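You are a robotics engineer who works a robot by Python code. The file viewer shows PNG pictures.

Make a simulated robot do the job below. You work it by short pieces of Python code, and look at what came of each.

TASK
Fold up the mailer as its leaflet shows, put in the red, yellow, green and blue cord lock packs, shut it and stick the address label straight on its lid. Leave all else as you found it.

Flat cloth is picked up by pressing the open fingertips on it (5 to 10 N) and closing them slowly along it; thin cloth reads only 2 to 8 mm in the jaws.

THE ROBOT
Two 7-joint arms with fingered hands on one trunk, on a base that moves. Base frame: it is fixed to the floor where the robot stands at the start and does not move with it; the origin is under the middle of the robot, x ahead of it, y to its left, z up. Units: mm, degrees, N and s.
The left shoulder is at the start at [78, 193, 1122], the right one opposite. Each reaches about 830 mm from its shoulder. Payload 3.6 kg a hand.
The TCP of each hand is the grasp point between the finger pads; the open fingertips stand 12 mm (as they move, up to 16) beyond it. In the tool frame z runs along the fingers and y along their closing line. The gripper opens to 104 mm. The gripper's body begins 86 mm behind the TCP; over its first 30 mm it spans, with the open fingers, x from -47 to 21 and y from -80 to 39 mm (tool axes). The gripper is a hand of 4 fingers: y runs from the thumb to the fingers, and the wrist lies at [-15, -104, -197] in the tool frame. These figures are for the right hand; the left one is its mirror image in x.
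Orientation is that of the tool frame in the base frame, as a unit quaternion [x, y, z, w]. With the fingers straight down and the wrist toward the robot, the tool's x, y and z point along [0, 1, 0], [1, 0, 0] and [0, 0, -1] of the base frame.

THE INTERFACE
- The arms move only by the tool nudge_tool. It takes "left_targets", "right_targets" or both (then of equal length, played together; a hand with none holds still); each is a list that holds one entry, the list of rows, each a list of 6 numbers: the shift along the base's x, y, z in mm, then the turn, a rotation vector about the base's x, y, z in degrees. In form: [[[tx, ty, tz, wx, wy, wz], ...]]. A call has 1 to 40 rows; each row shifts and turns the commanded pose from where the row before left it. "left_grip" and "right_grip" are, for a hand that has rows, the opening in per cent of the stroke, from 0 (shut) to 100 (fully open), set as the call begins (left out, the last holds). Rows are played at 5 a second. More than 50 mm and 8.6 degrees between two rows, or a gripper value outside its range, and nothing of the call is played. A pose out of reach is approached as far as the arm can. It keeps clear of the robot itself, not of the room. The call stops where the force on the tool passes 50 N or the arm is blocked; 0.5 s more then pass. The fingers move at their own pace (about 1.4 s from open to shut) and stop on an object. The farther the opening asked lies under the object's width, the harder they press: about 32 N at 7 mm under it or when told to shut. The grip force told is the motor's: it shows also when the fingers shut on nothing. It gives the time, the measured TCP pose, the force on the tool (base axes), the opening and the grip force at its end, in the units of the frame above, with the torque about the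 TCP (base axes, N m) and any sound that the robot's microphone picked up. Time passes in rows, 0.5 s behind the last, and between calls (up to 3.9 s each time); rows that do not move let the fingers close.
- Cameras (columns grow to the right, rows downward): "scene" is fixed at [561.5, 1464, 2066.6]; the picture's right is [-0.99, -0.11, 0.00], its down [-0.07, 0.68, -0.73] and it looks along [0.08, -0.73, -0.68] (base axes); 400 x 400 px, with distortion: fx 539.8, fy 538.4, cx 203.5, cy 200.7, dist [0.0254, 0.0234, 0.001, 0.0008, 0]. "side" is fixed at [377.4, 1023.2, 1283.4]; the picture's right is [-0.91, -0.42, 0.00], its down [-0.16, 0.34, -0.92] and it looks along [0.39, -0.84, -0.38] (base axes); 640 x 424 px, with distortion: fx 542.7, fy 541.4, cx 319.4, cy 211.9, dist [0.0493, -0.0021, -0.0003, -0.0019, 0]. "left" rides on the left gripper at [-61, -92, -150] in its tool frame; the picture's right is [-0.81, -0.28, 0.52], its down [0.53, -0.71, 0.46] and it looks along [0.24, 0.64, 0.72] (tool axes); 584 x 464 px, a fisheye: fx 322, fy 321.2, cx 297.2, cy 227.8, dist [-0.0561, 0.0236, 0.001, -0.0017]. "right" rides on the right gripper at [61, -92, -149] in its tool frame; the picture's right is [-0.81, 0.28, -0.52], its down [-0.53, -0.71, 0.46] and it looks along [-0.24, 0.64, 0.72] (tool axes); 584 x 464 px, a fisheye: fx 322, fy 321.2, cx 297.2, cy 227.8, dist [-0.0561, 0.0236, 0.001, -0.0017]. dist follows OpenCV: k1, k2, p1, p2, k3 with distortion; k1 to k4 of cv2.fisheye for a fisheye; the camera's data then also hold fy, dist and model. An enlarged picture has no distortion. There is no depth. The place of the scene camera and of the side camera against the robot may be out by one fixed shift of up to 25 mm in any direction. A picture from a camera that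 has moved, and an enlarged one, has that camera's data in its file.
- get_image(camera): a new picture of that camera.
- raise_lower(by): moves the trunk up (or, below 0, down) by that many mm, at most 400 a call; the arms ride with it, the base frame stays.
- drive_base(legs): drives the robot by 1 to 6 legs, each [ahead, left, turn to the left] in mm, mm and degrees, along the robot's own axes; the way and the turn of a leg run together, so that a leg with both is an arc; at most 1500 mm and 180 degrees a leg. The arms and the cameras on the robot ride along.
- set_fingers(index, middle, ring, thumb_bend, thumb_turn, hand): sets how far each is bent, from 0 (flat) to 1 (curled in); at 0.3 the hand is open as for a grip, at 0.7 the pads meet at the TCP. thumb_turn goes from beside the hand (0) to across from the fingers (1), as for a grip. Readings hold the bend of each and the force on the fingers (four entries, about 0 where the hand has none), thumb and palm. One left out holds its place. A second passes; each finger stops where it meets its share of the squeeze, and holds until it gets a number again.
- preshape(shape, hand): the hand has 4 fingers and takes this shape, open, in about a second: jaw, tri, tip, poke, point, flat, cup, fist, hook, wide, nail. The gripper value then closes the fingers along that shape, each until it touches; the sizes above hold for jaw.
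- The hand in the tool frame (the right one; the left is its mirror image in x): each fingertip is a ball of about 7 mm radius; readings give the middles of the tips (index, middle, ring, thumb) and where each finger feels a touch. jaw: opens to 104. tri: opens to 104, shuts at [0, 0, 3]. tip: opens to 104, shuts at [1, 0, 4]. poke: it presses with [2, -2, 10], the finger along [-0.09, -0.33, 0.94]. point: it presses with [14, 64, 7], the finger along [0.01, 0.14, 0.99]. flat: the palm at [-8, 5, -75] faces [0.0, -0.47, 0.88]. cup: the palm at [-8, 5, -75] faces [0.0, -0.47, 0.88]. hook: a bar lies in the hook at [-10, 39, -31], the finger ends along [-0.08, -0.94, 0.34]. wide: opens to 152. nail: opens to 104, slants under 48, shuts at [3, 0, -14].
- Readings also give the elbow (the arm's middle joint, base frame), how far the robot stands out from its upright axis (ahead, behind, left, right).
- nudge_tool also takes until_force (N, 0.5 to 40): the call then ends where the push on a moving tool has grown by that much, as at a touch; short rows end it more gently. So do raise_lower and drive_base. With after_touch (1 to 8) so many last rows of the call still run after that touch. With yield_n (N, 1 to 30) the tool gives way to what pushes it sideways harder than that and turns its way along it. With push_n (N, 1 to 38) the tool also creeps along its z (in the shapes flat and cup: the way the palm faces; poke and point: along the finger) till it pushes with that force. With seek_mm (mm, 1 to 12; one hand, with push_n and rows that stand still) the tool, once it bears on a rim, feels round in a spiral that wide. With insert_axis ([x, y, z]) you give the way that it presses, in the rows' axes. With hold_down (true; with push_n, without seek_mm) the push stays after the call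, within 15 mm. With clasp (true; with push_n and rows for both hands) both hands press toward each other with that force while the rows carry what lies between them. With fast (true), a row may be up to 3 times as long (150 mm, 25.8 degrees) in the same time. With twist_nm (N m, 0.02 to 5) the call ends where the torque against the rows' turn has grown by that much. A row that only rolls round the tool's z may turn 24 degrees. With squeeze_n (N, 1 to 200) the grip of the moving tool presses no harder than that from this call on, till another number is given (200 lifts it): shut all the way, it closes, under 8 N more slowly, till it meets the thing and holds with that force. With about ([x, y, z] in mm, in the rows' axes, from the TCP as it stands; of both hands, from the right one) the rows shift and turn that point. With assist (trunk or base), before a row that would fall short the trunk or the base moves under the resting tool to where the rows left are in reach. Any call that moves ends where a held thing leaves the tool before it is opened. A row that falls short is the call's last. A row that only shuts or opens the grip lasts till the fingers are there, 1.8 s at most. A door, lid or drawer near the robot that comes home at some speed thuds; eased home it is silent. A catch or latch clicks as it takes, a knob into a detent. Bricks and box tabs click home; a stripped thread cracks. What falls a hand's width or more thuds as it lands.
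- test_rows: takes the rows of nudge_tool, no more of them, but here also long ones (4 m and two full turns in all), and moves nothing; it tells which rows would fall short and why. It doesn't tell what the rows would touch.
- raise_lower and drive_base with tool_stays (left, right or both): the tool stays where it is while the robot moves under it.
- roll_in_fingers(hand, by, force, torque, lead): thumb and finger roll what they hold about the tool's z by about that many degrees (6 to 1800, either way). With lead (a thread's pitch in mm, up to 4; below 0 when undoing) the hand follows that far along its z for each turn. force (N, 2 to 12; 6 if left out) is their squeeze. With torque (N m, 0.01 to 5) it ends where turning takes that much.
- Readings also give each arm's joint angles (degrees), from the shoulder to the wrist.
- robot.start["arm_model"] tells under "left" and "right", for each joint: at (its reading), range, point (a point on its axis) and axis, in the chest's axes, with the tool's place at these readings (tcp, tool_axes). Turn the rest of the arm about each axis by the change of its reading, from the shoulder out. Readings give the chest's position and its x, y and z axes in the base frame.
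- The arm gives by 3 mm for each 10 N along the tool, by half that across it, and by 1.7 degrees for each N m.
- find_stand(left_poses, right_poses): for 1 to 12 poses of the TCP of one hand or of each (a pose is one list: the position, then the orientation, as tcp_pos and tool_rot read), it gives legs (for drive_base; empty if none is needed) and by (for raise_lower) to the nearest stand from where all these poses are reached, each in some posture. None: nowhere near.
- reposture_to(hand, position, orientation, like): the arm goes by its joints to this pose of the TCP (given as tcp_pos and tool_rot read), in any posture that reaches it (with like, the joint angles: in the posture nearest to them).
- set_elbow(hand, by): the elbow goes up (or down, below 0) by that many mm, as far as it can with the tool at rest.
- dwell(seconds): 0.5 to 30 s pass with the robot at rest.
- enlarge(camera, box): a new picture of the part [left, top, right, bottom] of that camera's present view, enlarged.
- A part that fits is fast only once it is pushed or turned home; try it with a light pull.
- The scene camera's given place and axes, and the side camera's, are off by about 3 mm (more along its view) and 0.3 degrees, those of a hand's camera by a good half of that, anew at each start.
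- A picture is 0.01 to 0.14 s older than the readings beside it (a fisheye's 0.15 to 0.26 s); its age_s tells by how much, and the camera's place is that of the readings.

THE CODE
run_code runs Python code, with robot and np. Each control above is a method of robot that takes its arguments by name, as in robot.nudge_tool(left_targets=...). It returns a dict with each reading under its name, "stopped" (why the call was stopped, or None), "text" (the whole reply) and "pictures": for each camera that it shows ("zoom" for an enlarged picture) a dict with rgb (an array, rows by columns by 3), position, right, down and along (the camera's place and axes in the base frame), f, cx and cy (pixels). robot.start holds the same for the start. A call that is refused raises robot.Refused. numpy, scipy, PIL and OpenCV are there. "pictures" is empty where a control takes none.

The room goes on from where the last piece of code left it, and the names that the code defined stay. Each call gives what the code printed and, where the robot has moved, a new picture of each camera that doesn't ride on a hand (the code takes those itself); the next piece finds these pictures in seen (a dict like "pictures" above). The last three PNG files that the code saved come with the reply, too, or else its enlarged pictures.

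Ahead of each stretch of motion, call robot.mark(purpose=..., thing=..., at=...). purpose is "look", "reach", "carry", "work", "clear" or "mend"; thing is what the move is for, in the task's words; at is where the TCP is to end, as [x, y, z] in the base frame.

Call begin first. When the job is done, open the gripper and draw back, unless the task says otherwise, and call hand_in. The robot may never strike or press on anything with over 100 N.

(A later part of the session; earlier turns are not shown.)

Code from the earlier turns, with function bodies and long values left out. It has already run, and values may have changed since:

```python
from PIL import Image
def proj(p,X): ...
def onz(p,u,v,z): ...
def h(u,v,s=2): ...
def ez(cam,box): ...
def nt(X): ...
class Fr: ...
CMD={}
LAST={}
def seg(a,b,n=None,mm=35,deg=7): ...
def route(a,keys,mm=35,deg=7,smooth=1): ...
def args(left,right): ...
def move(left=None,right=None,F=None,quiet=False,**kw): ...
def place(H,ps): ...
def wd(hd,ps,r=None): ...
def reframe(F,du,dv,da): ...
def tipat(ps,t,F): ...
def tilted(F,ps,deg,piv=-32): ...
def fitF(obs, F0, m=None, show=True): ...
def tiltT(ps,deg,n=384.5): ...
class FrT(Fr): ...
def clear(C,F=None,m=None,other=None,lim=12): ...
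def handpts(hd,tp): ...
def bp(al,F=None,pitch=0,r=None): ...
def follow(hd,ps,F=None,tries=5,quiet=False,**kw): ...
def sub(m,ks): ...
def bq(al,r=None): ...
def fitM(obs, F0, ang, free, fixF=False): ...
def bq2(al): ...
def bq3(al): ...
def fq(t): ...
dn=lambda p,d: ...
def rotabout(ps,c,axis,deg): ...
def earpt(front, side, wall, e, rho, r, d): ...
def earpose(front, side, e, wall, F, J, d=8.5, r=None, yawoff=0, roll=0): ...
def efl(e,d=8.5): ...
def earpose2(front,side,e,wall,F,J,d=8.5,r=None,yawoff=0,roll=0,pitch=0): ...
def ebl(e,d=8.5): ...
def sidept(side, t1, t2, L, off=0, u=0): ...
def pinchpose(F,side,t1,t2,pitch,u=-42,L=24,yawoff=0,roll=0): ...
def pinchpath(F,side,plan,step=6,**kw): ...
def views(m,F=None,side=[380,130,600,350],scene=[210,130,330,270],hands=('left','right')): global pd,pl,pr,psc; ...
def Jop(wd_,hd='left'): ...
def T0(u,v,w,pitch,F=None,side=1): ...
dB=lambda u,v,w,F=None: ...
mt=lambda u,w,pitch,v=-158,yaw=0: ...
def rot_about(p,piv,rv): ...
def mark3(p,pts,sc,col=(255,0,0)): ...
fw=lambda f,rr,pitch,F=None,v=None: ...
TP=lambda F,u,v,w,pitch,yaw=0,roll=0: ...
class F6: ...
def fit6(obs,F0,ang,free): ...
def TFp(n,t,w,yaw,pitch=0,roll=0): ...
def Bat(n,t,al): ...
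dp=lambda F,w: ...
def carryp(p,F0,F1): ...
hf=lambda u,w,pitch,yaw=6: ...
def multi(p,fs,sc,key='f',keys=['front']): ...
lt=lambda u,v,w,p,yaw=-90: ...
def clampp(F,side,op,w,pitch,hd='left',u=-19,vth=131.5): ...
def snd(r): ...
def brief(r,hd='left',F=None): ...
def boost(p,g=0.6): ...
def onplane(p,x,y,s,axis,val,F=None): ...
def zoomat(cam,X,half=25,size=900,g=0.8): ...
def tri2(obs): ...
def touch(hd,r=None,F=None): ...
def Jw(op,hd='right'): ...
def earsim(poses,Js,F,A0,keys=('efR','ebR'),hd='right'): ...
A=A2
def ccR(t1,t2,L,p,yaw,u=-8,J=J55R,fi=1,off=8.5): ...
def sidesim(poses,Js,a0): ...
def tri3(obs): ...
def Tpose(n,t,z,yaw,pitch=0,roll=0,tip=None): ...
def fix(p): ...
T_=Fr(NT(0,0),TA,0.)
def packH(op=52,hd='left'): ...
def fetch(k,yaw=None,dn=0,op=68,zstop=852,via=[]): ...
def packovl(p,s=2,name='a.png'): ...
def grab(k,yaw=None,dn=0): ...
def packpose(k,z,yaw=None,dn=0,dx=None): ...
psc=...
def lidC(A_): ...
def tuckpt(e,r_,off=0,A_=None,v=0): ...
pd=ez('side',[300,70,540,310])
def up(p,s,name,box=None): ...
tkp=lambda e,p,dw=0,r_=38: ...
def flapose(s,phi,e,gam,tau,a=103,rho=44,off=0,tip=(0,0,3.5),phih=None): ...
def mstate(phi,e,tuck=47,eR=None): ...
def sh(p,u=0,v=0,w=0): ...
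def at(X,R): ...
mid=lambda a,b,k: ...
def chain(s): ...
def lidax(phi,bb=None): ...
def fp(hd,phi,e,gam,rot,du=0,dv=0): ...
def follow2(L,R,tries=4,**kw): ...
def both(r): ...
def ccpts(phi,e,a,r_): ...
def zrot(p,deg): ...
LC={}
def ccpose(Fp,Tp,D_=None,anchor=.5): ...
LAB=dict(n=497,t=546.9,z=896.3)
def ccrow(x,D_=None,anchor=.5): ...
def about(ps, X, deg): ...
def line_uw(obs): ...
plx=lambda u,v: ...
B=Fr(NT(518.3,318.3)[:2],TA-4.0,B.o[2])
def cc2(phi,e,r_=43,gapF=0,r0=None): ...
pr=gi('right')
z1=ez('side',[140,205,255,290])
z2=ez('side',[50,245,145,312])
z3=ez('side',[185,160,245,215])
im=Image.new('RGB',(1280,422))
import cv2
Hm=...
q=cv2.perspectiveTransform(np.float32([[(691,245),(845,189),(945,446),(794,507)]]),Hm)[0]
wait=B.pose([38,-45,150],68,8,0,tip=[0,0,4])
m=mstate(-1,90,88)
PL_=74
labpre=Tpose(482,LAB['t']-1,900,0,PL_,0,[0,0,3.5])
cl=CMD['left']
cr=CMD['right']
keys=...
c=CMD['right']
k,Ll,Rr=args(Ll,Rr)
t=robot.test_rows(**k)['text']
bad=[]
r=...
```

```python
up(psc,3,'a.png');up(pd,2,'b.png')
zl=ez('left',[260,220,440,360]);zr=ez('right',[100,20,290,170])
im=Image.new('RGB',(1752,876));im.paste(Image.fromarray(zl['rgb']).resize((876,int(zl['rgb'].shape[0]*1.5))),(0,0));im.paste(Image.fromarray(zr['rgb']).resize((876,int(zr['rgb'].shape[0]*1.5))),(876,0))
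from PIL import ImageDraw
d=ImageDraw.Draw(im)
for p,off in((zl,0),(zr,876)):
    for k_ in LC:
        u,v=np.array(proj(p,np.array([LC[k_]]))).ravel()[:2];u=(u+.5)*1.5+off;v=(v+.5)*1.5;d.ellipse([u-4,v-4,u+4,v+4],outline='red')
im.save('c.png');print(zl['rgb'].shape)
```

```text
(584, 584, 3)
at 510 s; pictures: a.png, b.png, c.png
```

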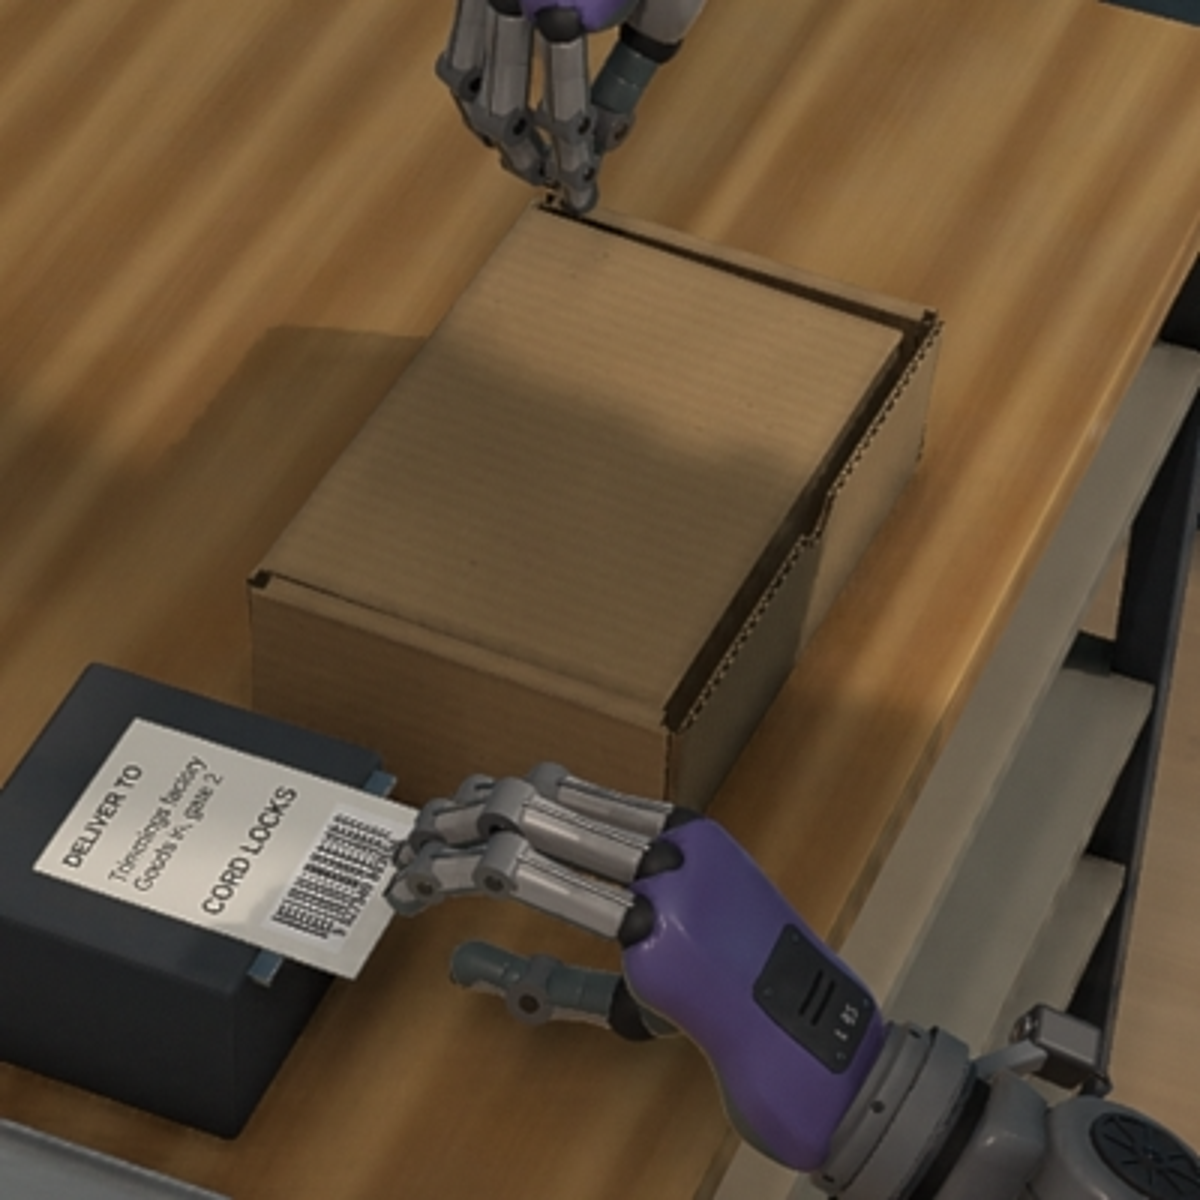

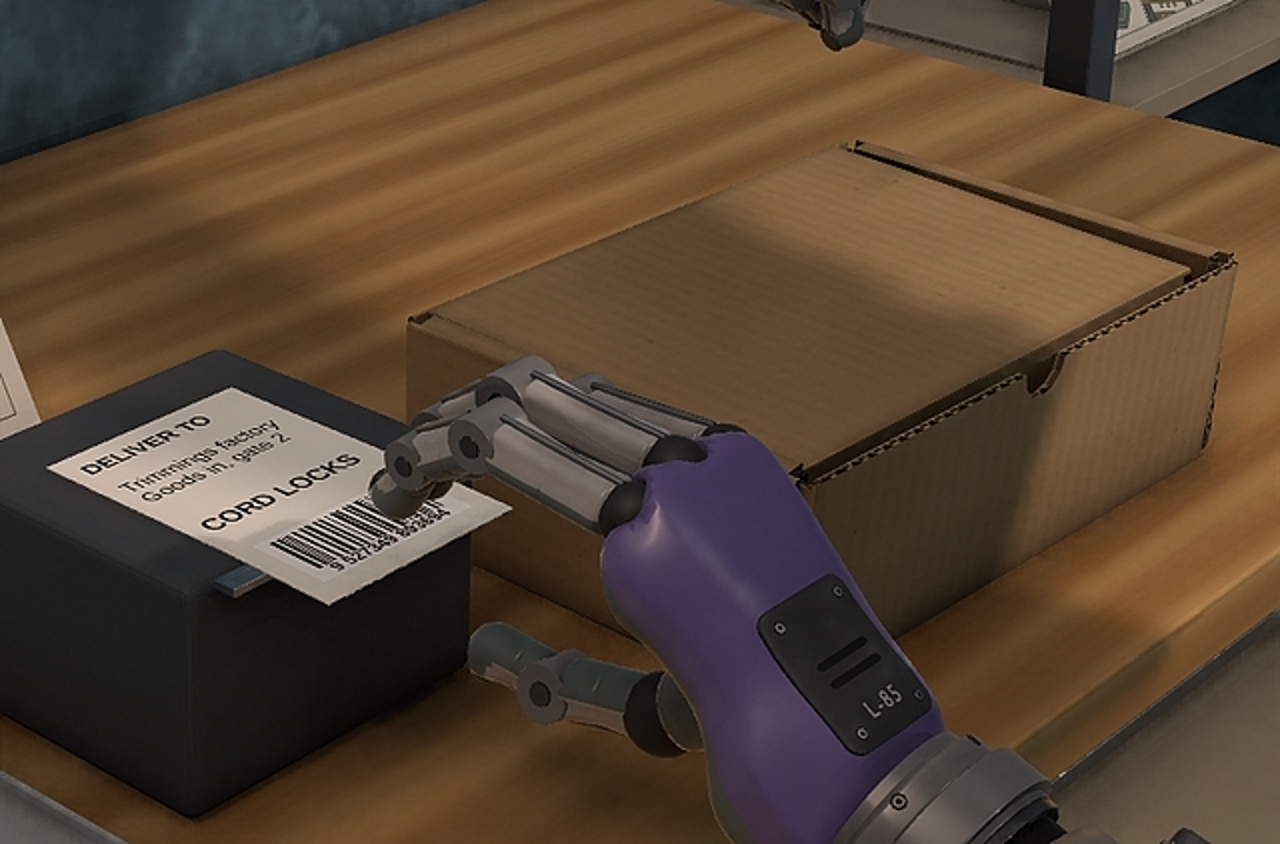

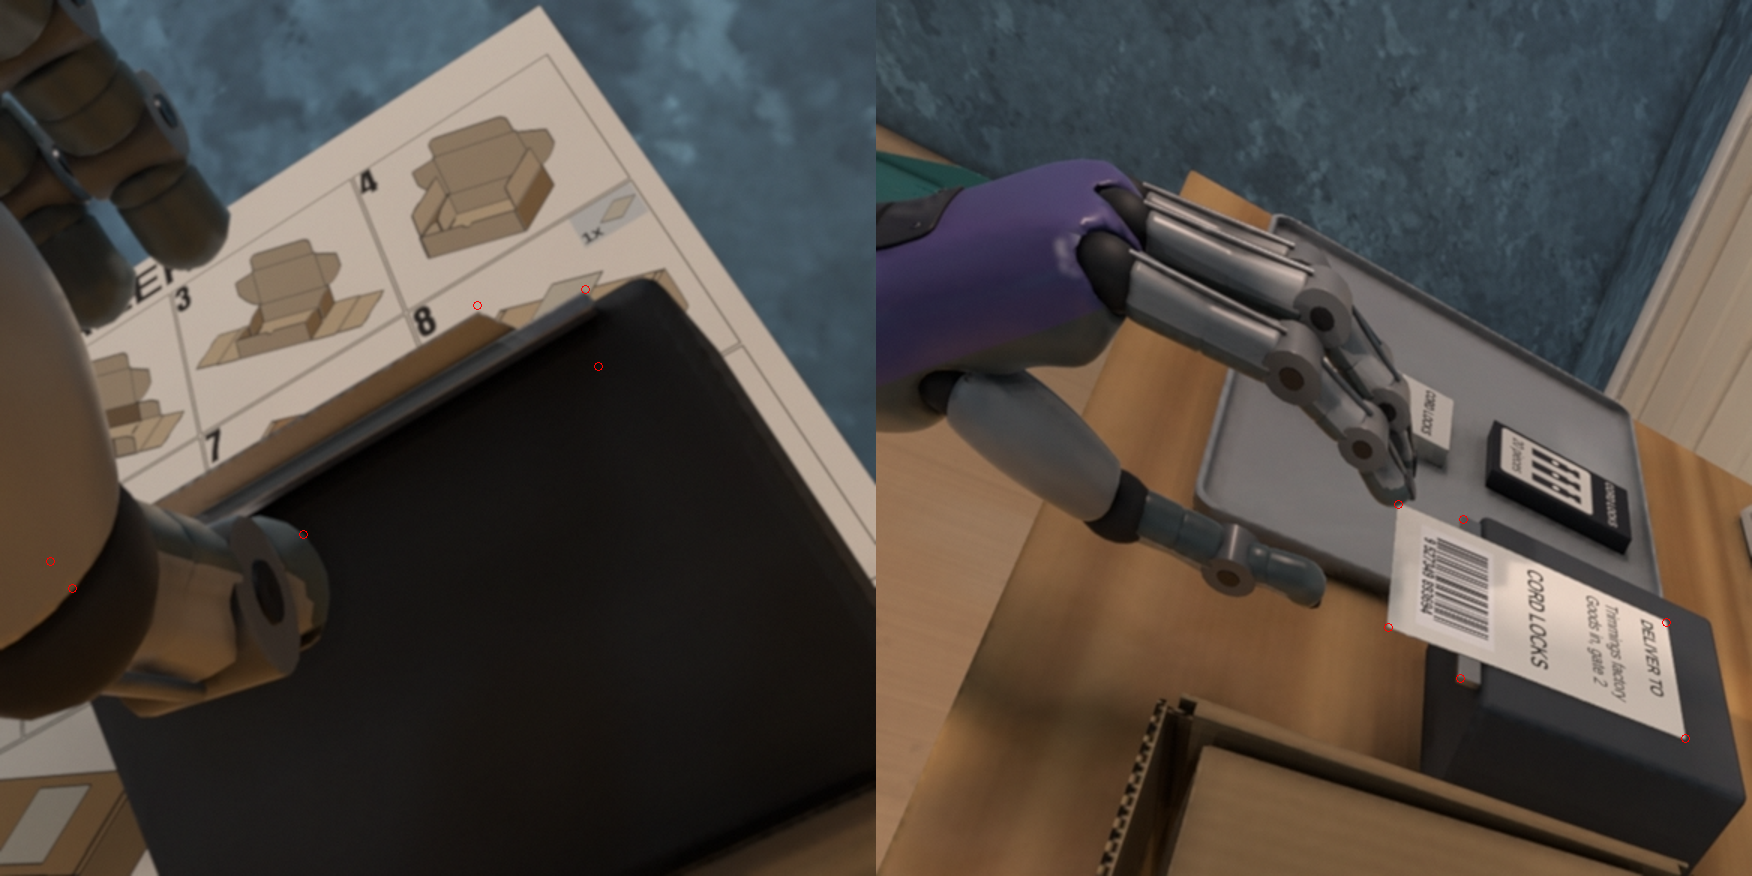

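```python
up(pr,2,'a.png')
pts={'BL':((psc,266,571,3),(pd,430,314,2),(zr,1688-876,868,1.5)),'BR':((psc,537,206,3),(pd,846,149,2)),'FR':((psc,905,330,3),(pd,1190,268,2)),'FL':((psc,672,697,3),(zr,1205-876,744,1.5)),
'wFL':((psc,679,730,3),(pd,808,484,2),(zr,1162-876,701,1.5)),'wFR':((psc,942,323,3),(pd,1236,263,2)),'wBL':((psc,248,581,3),(pd,408,320,2))}
for nm,o_ in pts.items():print(nm,tri2(o_).round(1))
labg=Tpose(509.5,LAB['t']-1,895.3,0,PL_,0,[0,0,3.5])
Ll=seg(CMD['left'],labg,3)
print(robot.test_rows(**args(Ll,None)[0])['text'][:25],[clear(place(handpts('left',Jop(40,'left')),p),B,m,None,lim=15) for p in Ll])
r=move(left=Ll,quiet=True);brief(r,'left',T_);print(nt(np.array(r['left_tcp_pos'])),nt(labg[0]))
```

```text
BL [ 72.2 117.7  78.4]
BR [  81.6 -112.5   73.7]
FR [ -66.5 -113.7   70.6]
FL [-74.1 103.1  74.5]
wFL [-84.  116.2  73.5]
wFR [ -78.6 -120.7   74. ]
wBL [ 77.1 122.3  75.5]
every row is in reach
lef [[], ['label:thumbD 14'], ['printer:thumbD 12', 'label:middleD 13']]
None w 39.5 F [-0.4  0.6  0.5] ff [0.0, 0.0, 0.1, 0.0, 0.0, 0.0] [[516.0, 538.0, 921.0], [515.0, 555.0, 921.0], [512.0, 571.0, 922.0], [500.0, 545.0, 868.0]] []
[504.3 544.8 896.1] [506.1 545.9 896.3]
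at 511 s; pictures: scene, side, a.png
```

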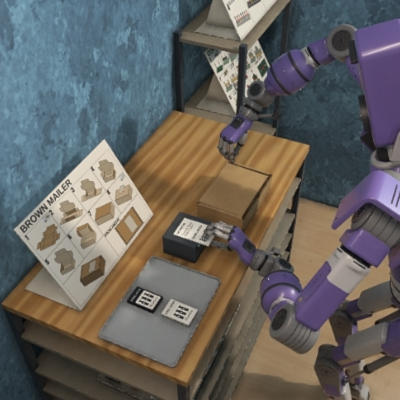

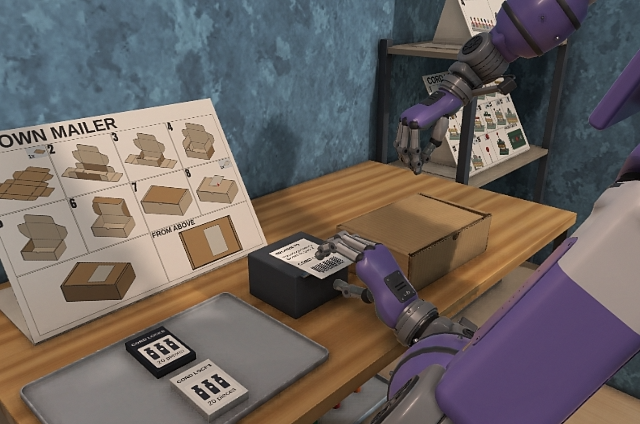

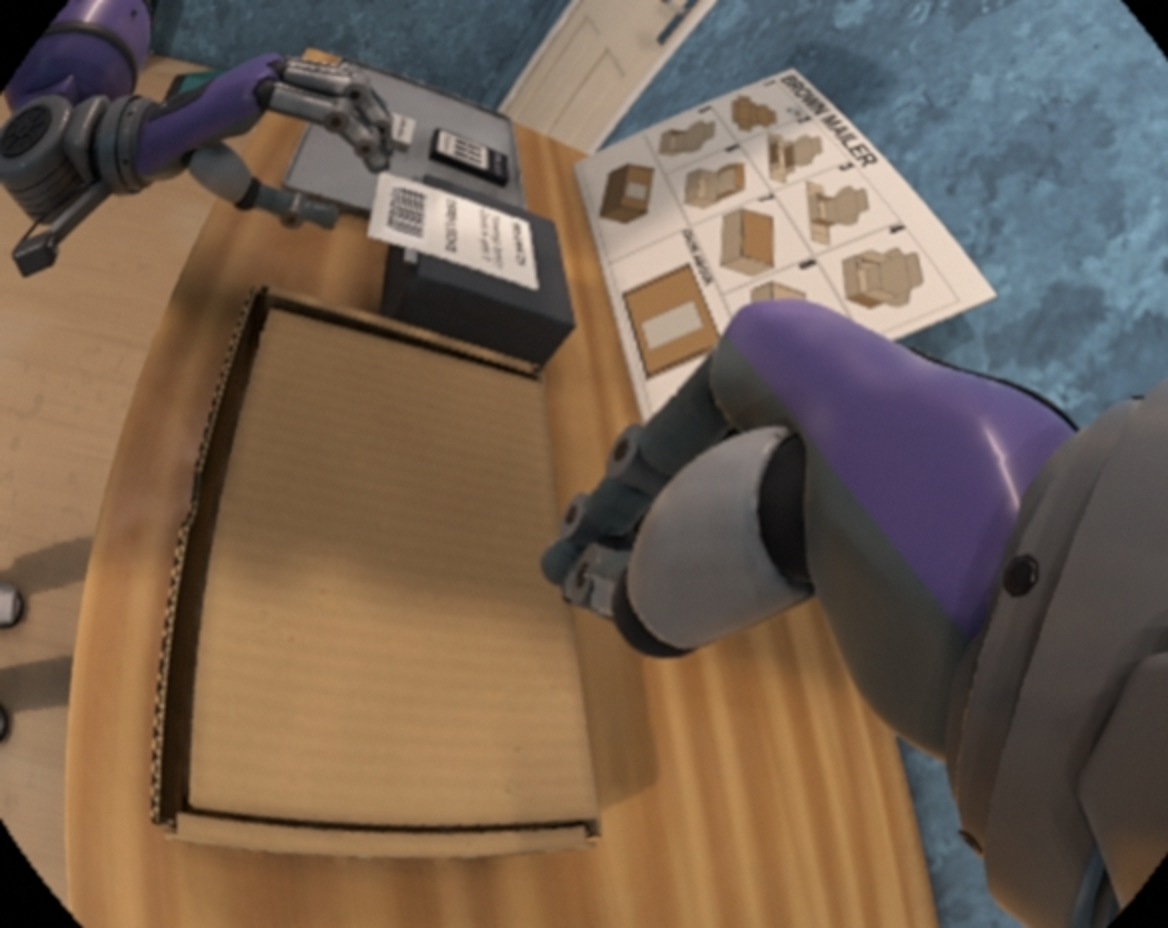

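```python
prbox=pr
r=move(left=[CMD['left']],left_grip=0,squeeze_n=12,quiet=True);brief(r,'left',T_);print(r['left_ft_torque'],touch('left',r,T_) if 'left_touch' in r else None)
zr=ez('right',[100,20,290,170]);zd=ez('side',[240,205,400,310]);up(zr,2,'a.png');up(zd,2,'b.png')
```

```text
None w 0.2 F [ 0.1 -0.9  1.9] ff [3.6, 3.8, 2.7, 0.0, 2.0, 0.1] [[507.0, 539.0, 902.0], [508.0, 555.0, 903.0], [504.0, 573.0, 902.0], [504.0, 545.0, 891.0]] []
[0.05, -0.05, 0.07] [[507.2, 538.6, 898.3], [508.9, 555.9, 896.9], [505.3, 574.2, 898.1], [503.7, 544.9, 896.9]]
at 514 s; pictures: scene, side, a.png, b.png
```

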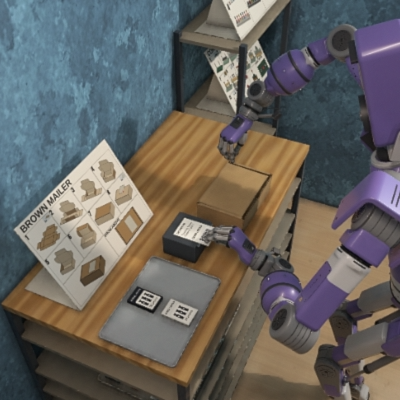

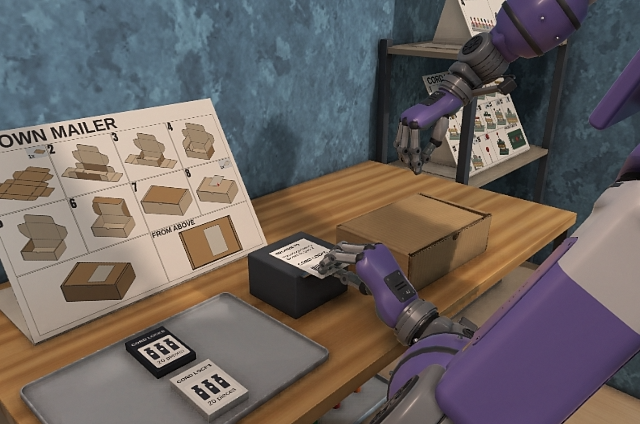

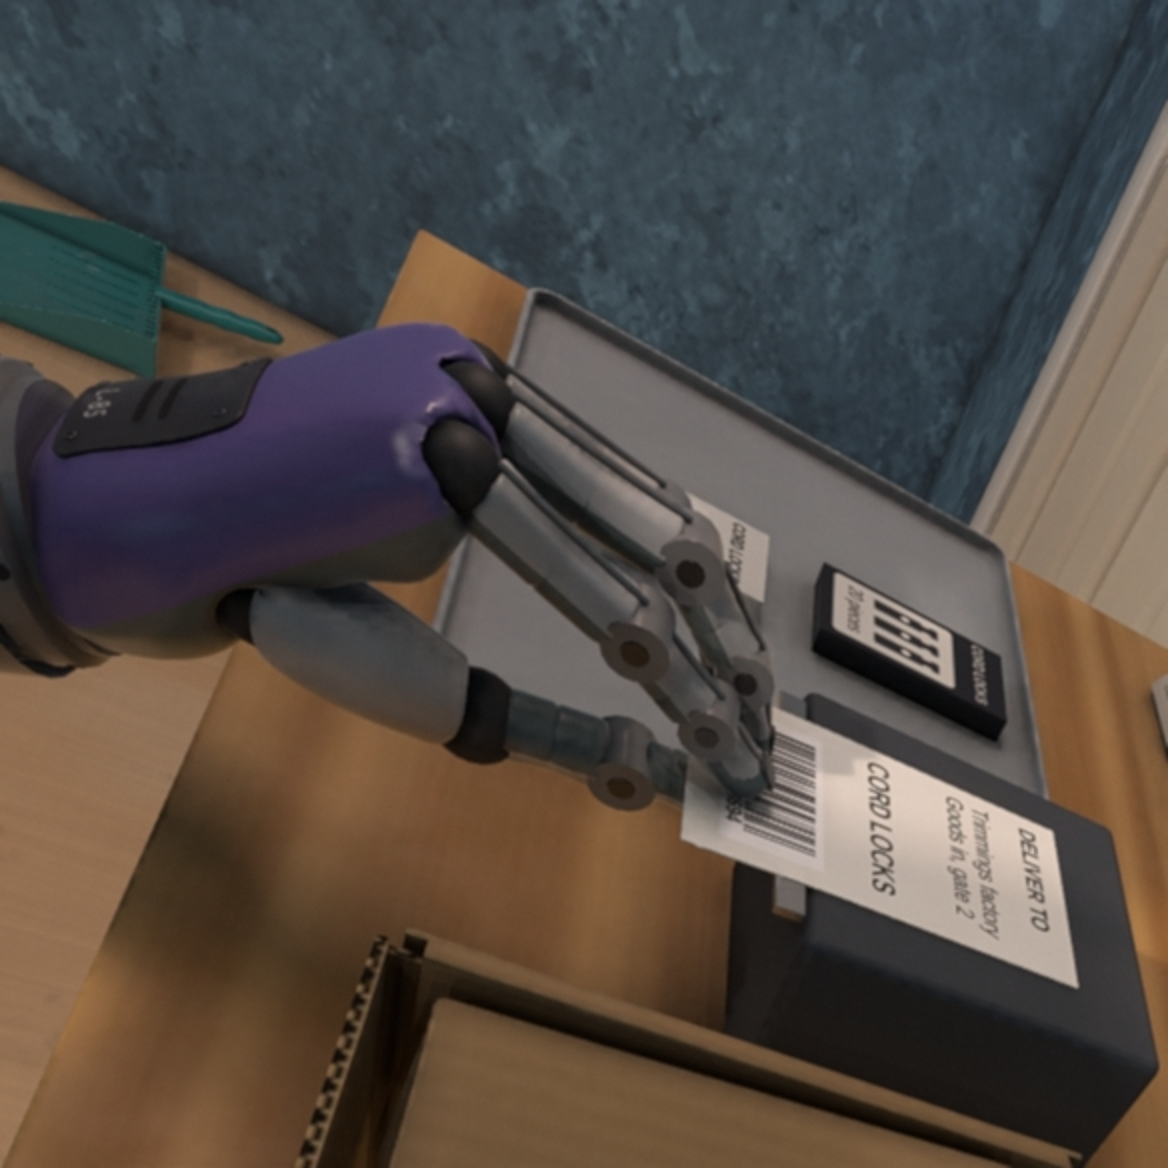

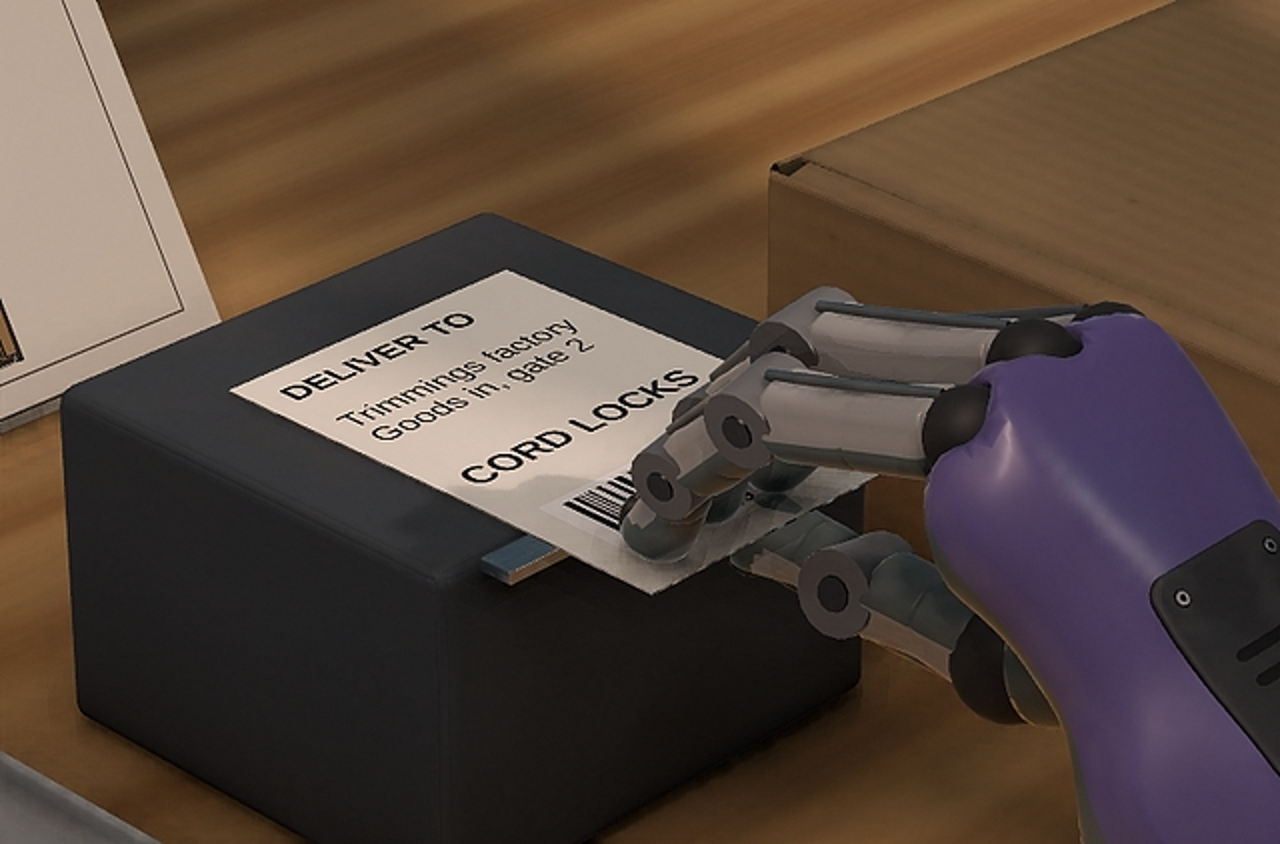

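```python
def shT(p,n=0,t=0,z=0): return (p[0]+T_.R.apply([n,t,z]),p[1])
c=CMD['left'];Ll=[shT(c,-1,0,5),shT(c,-3,0,12),shT(c,-7,0,22),shT(c,-12,0,34)]
robot.mark(purpose='carry',thing="address label",at=B.P([[-47,-20,95]])[0].tolist())
r=move(left=Ll,until_force=12,quiet=True);brief(r,'left',T_);print(r['left_ft_torque'],touch('left',r,T_) if 'left_touch' in r else None)
zr=ez('right',[100,10,290,170]);zd=ez('side',[240,195,400,300]);up(zr,2,'a.png');up(zd,2,'b.png')
```

```text
None w 0.2 F [-0.1 -0.7  0.4] ff [5.7, 3.2, 0.0, 0.0, 9.7, 0.0] [[496.0, 538.0, 935.0], [497.0, 556.0, 935.0], [491.0, 571.0, 933.0], [491.0, 542.0, 925.0]] []
[-0.02, -0.01, 0.01] [[494.9, 538.7, 931.2], [494.9, 553.5, 929.9], None, [493.3, 544.6, 930.7]]
at 515 s; pictures: scene, side, a.png, b.png
```

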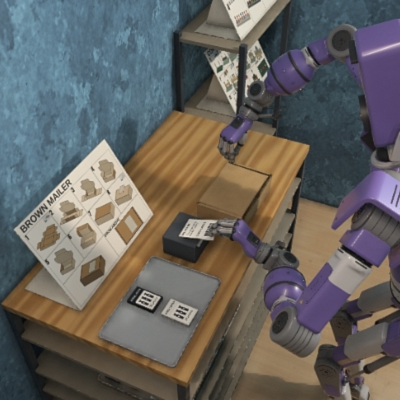

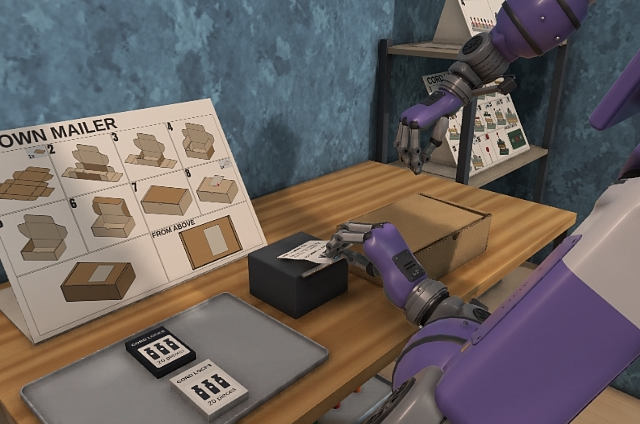

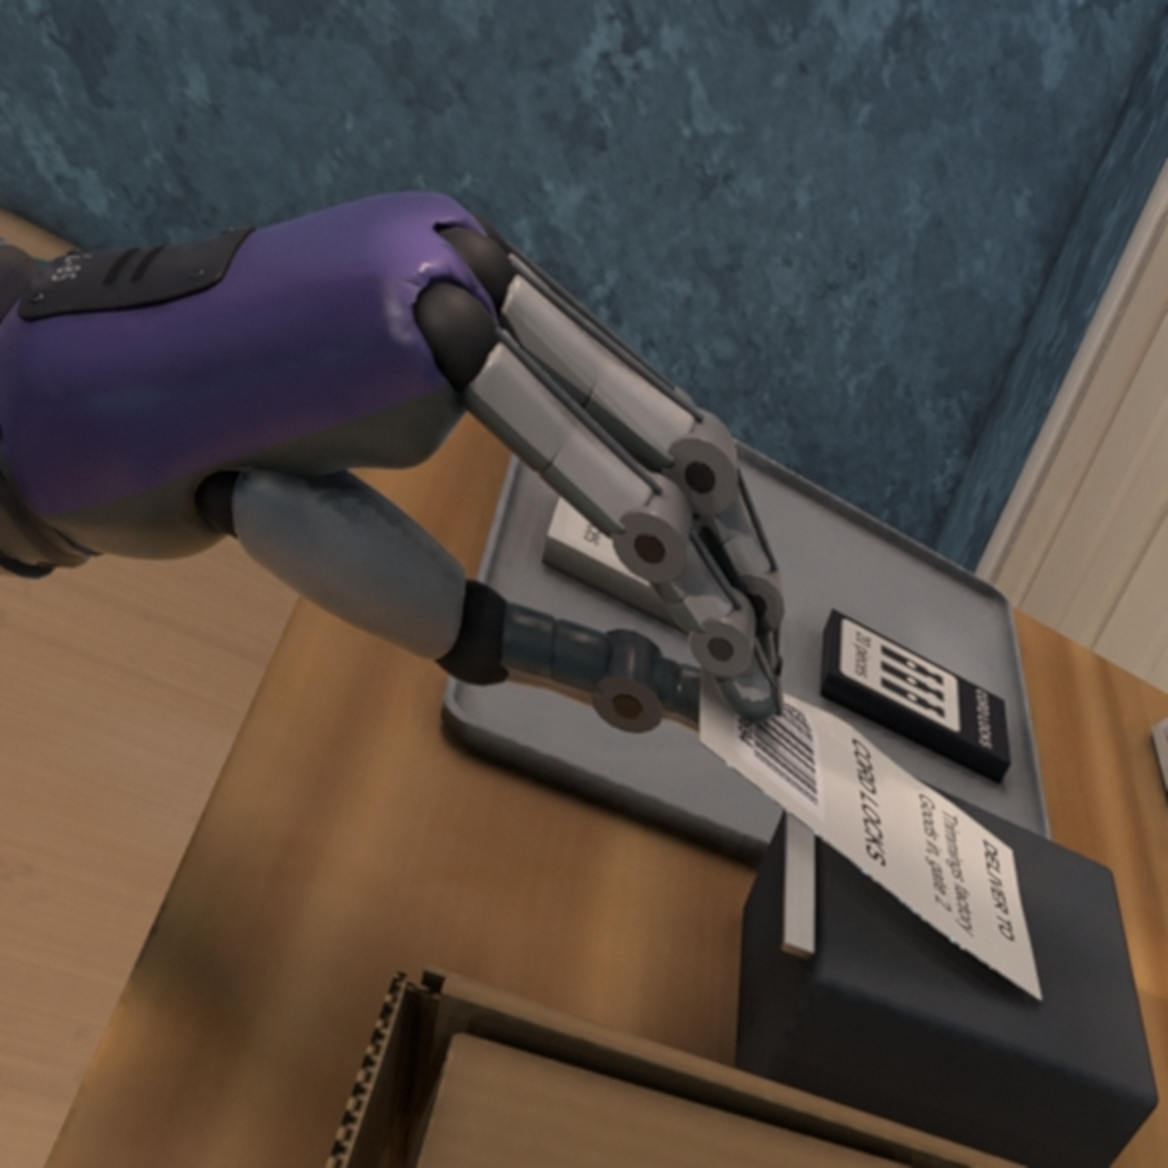

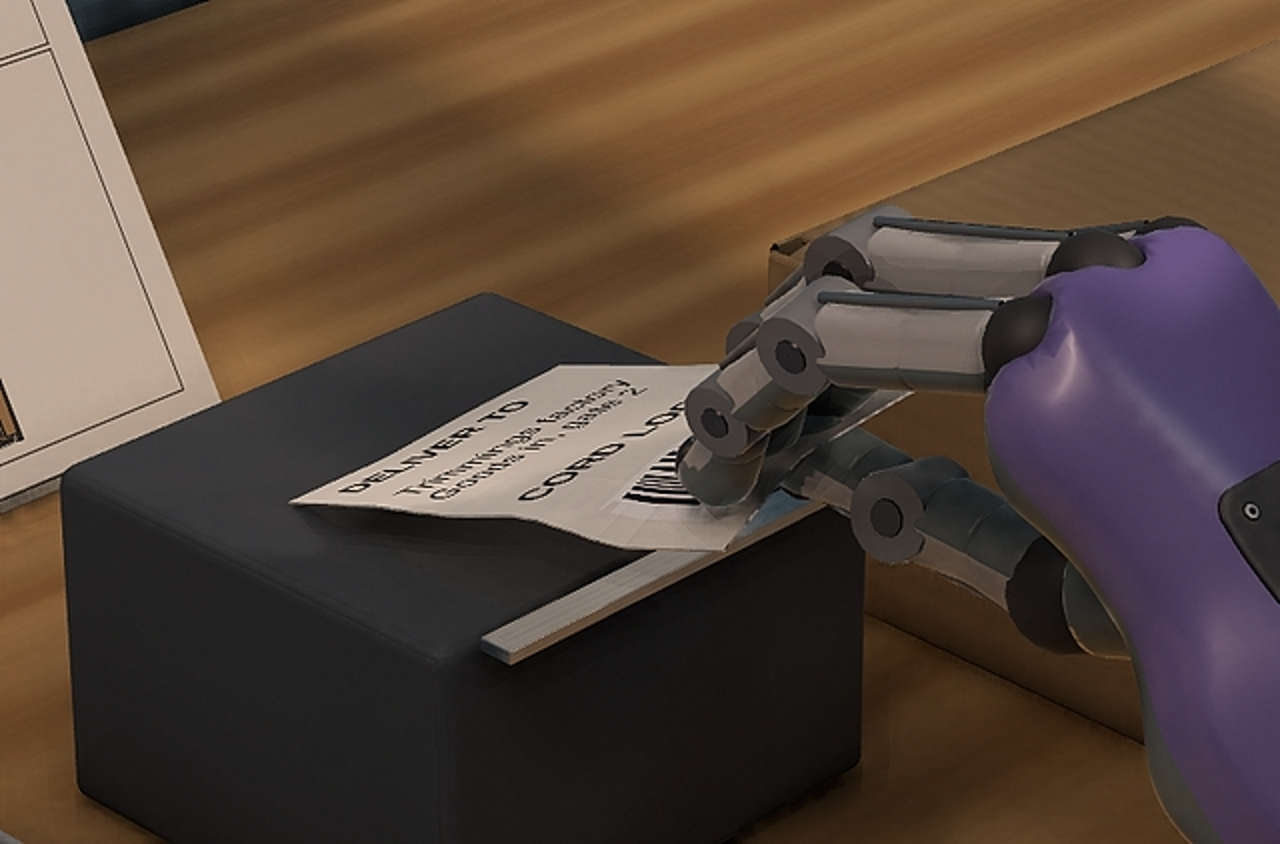

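```python
pr=prbox
obs=[(pr,189,807,2,'lid',(302.5,-111)),(pr,270,307,2,'lid',(302.5,111)),(pr,540,378,2,'lid',(151,111)),(pr,596,822,2,'lid',(151,-111)),(pr,152,819,2,'front',(-153,-120)),(pr,254,289,2,'front',(-153,120)),
(psc,905,330,3,'lid',(302.5,-111)),(psc,537,206,3,'lid',(151,-111)),(psc,266,571,3,'lid',(151,111)),(psc,679,730,3,'front',(-153,120)),(psc,942,323,3,'front',(-153,-120)),
(pd,1190,268,2,'lid',(302.5,-111)),(pd,846,149,2,'lid',(151,-111)),(pd,430,314,2,'lid',(151,111)),(pd,808,484,2,'front',(-153,120)),(pd,1236,263,2,'front',(-153,-120)),(pd,1203,452,2,'base',(-78,-122))]
F1,A1=fitM(obs,B,dict(A,lid=92,dL=90,dR=90,tuck=88),['b','f','lid']);print('phi',180-A1['b']-A1['lid'])
for nm,(u,v) in dict(FR=(189,807),FL=(270,307),BL=(540,378),BR=(596,822)).items():print(nm,F1.inv(onz(pr,*h(u,v,2),B.o[2]+(72.5 if nm[0]=='F' else 75))).round(1))
B=Fr(F1.o[:2],F1.a,B.o[2]);A.update(b=A1['b'],f=A1['f']);m=mstate(-1,90,88)
hov=B.pose([-45,-20,140],0,PL_,0,[0,0,3.5]);c=CMD['left']
Ll=route(c,[shT(c,-4,-8,26),hov],mm=28,deg=6)
CR=place(handpts('right',LAST['r']['right_fingertips']),CMD['right'])
low=B.pose([-45,-20,92],0,PL_,0,[0,0,3.5])
for a in Ll[::3]+[low]:print(B.inv(a[0]).round(0),clear(place(handpts('left',r['left_fingertips']),a),B,m,CR,lim=15),wd('left',[a]))
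print(robot.test_rows(**args(Ll+[low],None)[0])['text'][:300])
```

```text
frame n,t [519.8 317.9] ang -2.5 {'f': 85.5, 'b': 90.0, 'dL': 90.0, 'ebL': 90.0, 'efL': 90.0, 'ebR': 90.0, 'sL': 90.0, 'iL': 180.0, 'sR': 90.0, 'efR': 90.0, 'iR': 180.0, 'lid': 90.9, 'tuck': 88.0, 'dR': 90.0} res [1.7 0.6 3.9 1.3 2.6 2.8 1.8 2.2 1.7 1.2 1.4 2.6 3.2 1.1 1.6 0.9 0.5]
phi -0.8951605952338753
FR [ -71.8 -111.4   72.5]
FL [-72.9 109.   72.5]
BL [ 76.  113.9  75. ]
BR [  77.4 -112.3   75. ]
[-39. 214. 126.] [] [366]
[-42. 139. 135.] [] [375]
[-45.  59. 138.] [] [405]
[-48. -20. 141.] [] [446]
[-48. -20.  93.] ['front:thumbD 5', 'lid:thumbD 7', 'tuck:thumbD 7'] [478]
every row is in reach
left fingertips at the last pose, as now bent (base frame): [[541.0, 130.0, 921.0], [546.0, 146.0, 920.0], [548.0, 163.0, 919.0], [539.0, 137.0, 911.0]]
at 515 s; pictures: scene, side
```

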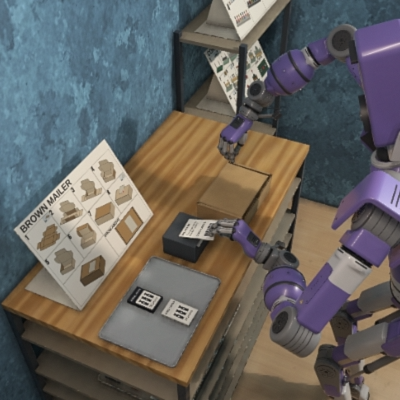

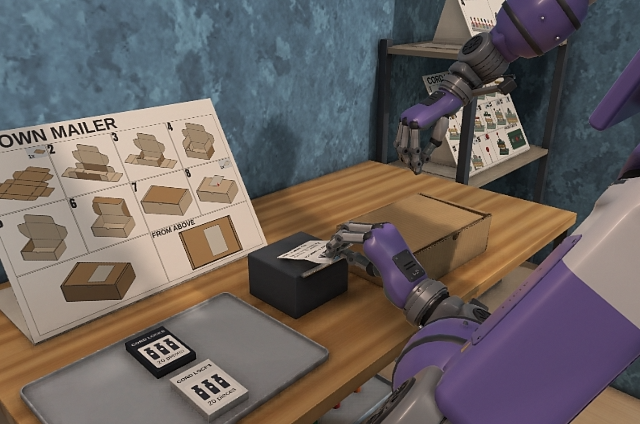

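```python
Ll=[shT(c,-2,-3,14),shT(c,-4,-10,30),shT(c,-6,-22,42)]
r=follow('left',Ll,quiet=True);brief(r,'left',T_)
zr=ez('right',[100,0,290,170]);zd=ez('side',[250,175,410,280]);zs=ez('scene',[170,185,240,255]);up(zr,2,'a.png');up(zd,2,'b.png');up(zs,2.5,'c.png')
```

```text
None w 0.2 F [ 0.2 -0.9  0.5] ff [5.6, 3.1, 0.0, 0.0, 9.7, 0.0] [[493.0, 517.0, 976.0], [493.0, 534.0, 976.0], [488.0, 550.0, 974.0], [488.0, 521.0, 966.0]] []
at 516 s; pictures: scene, side, a.png, b.png, c.png
```

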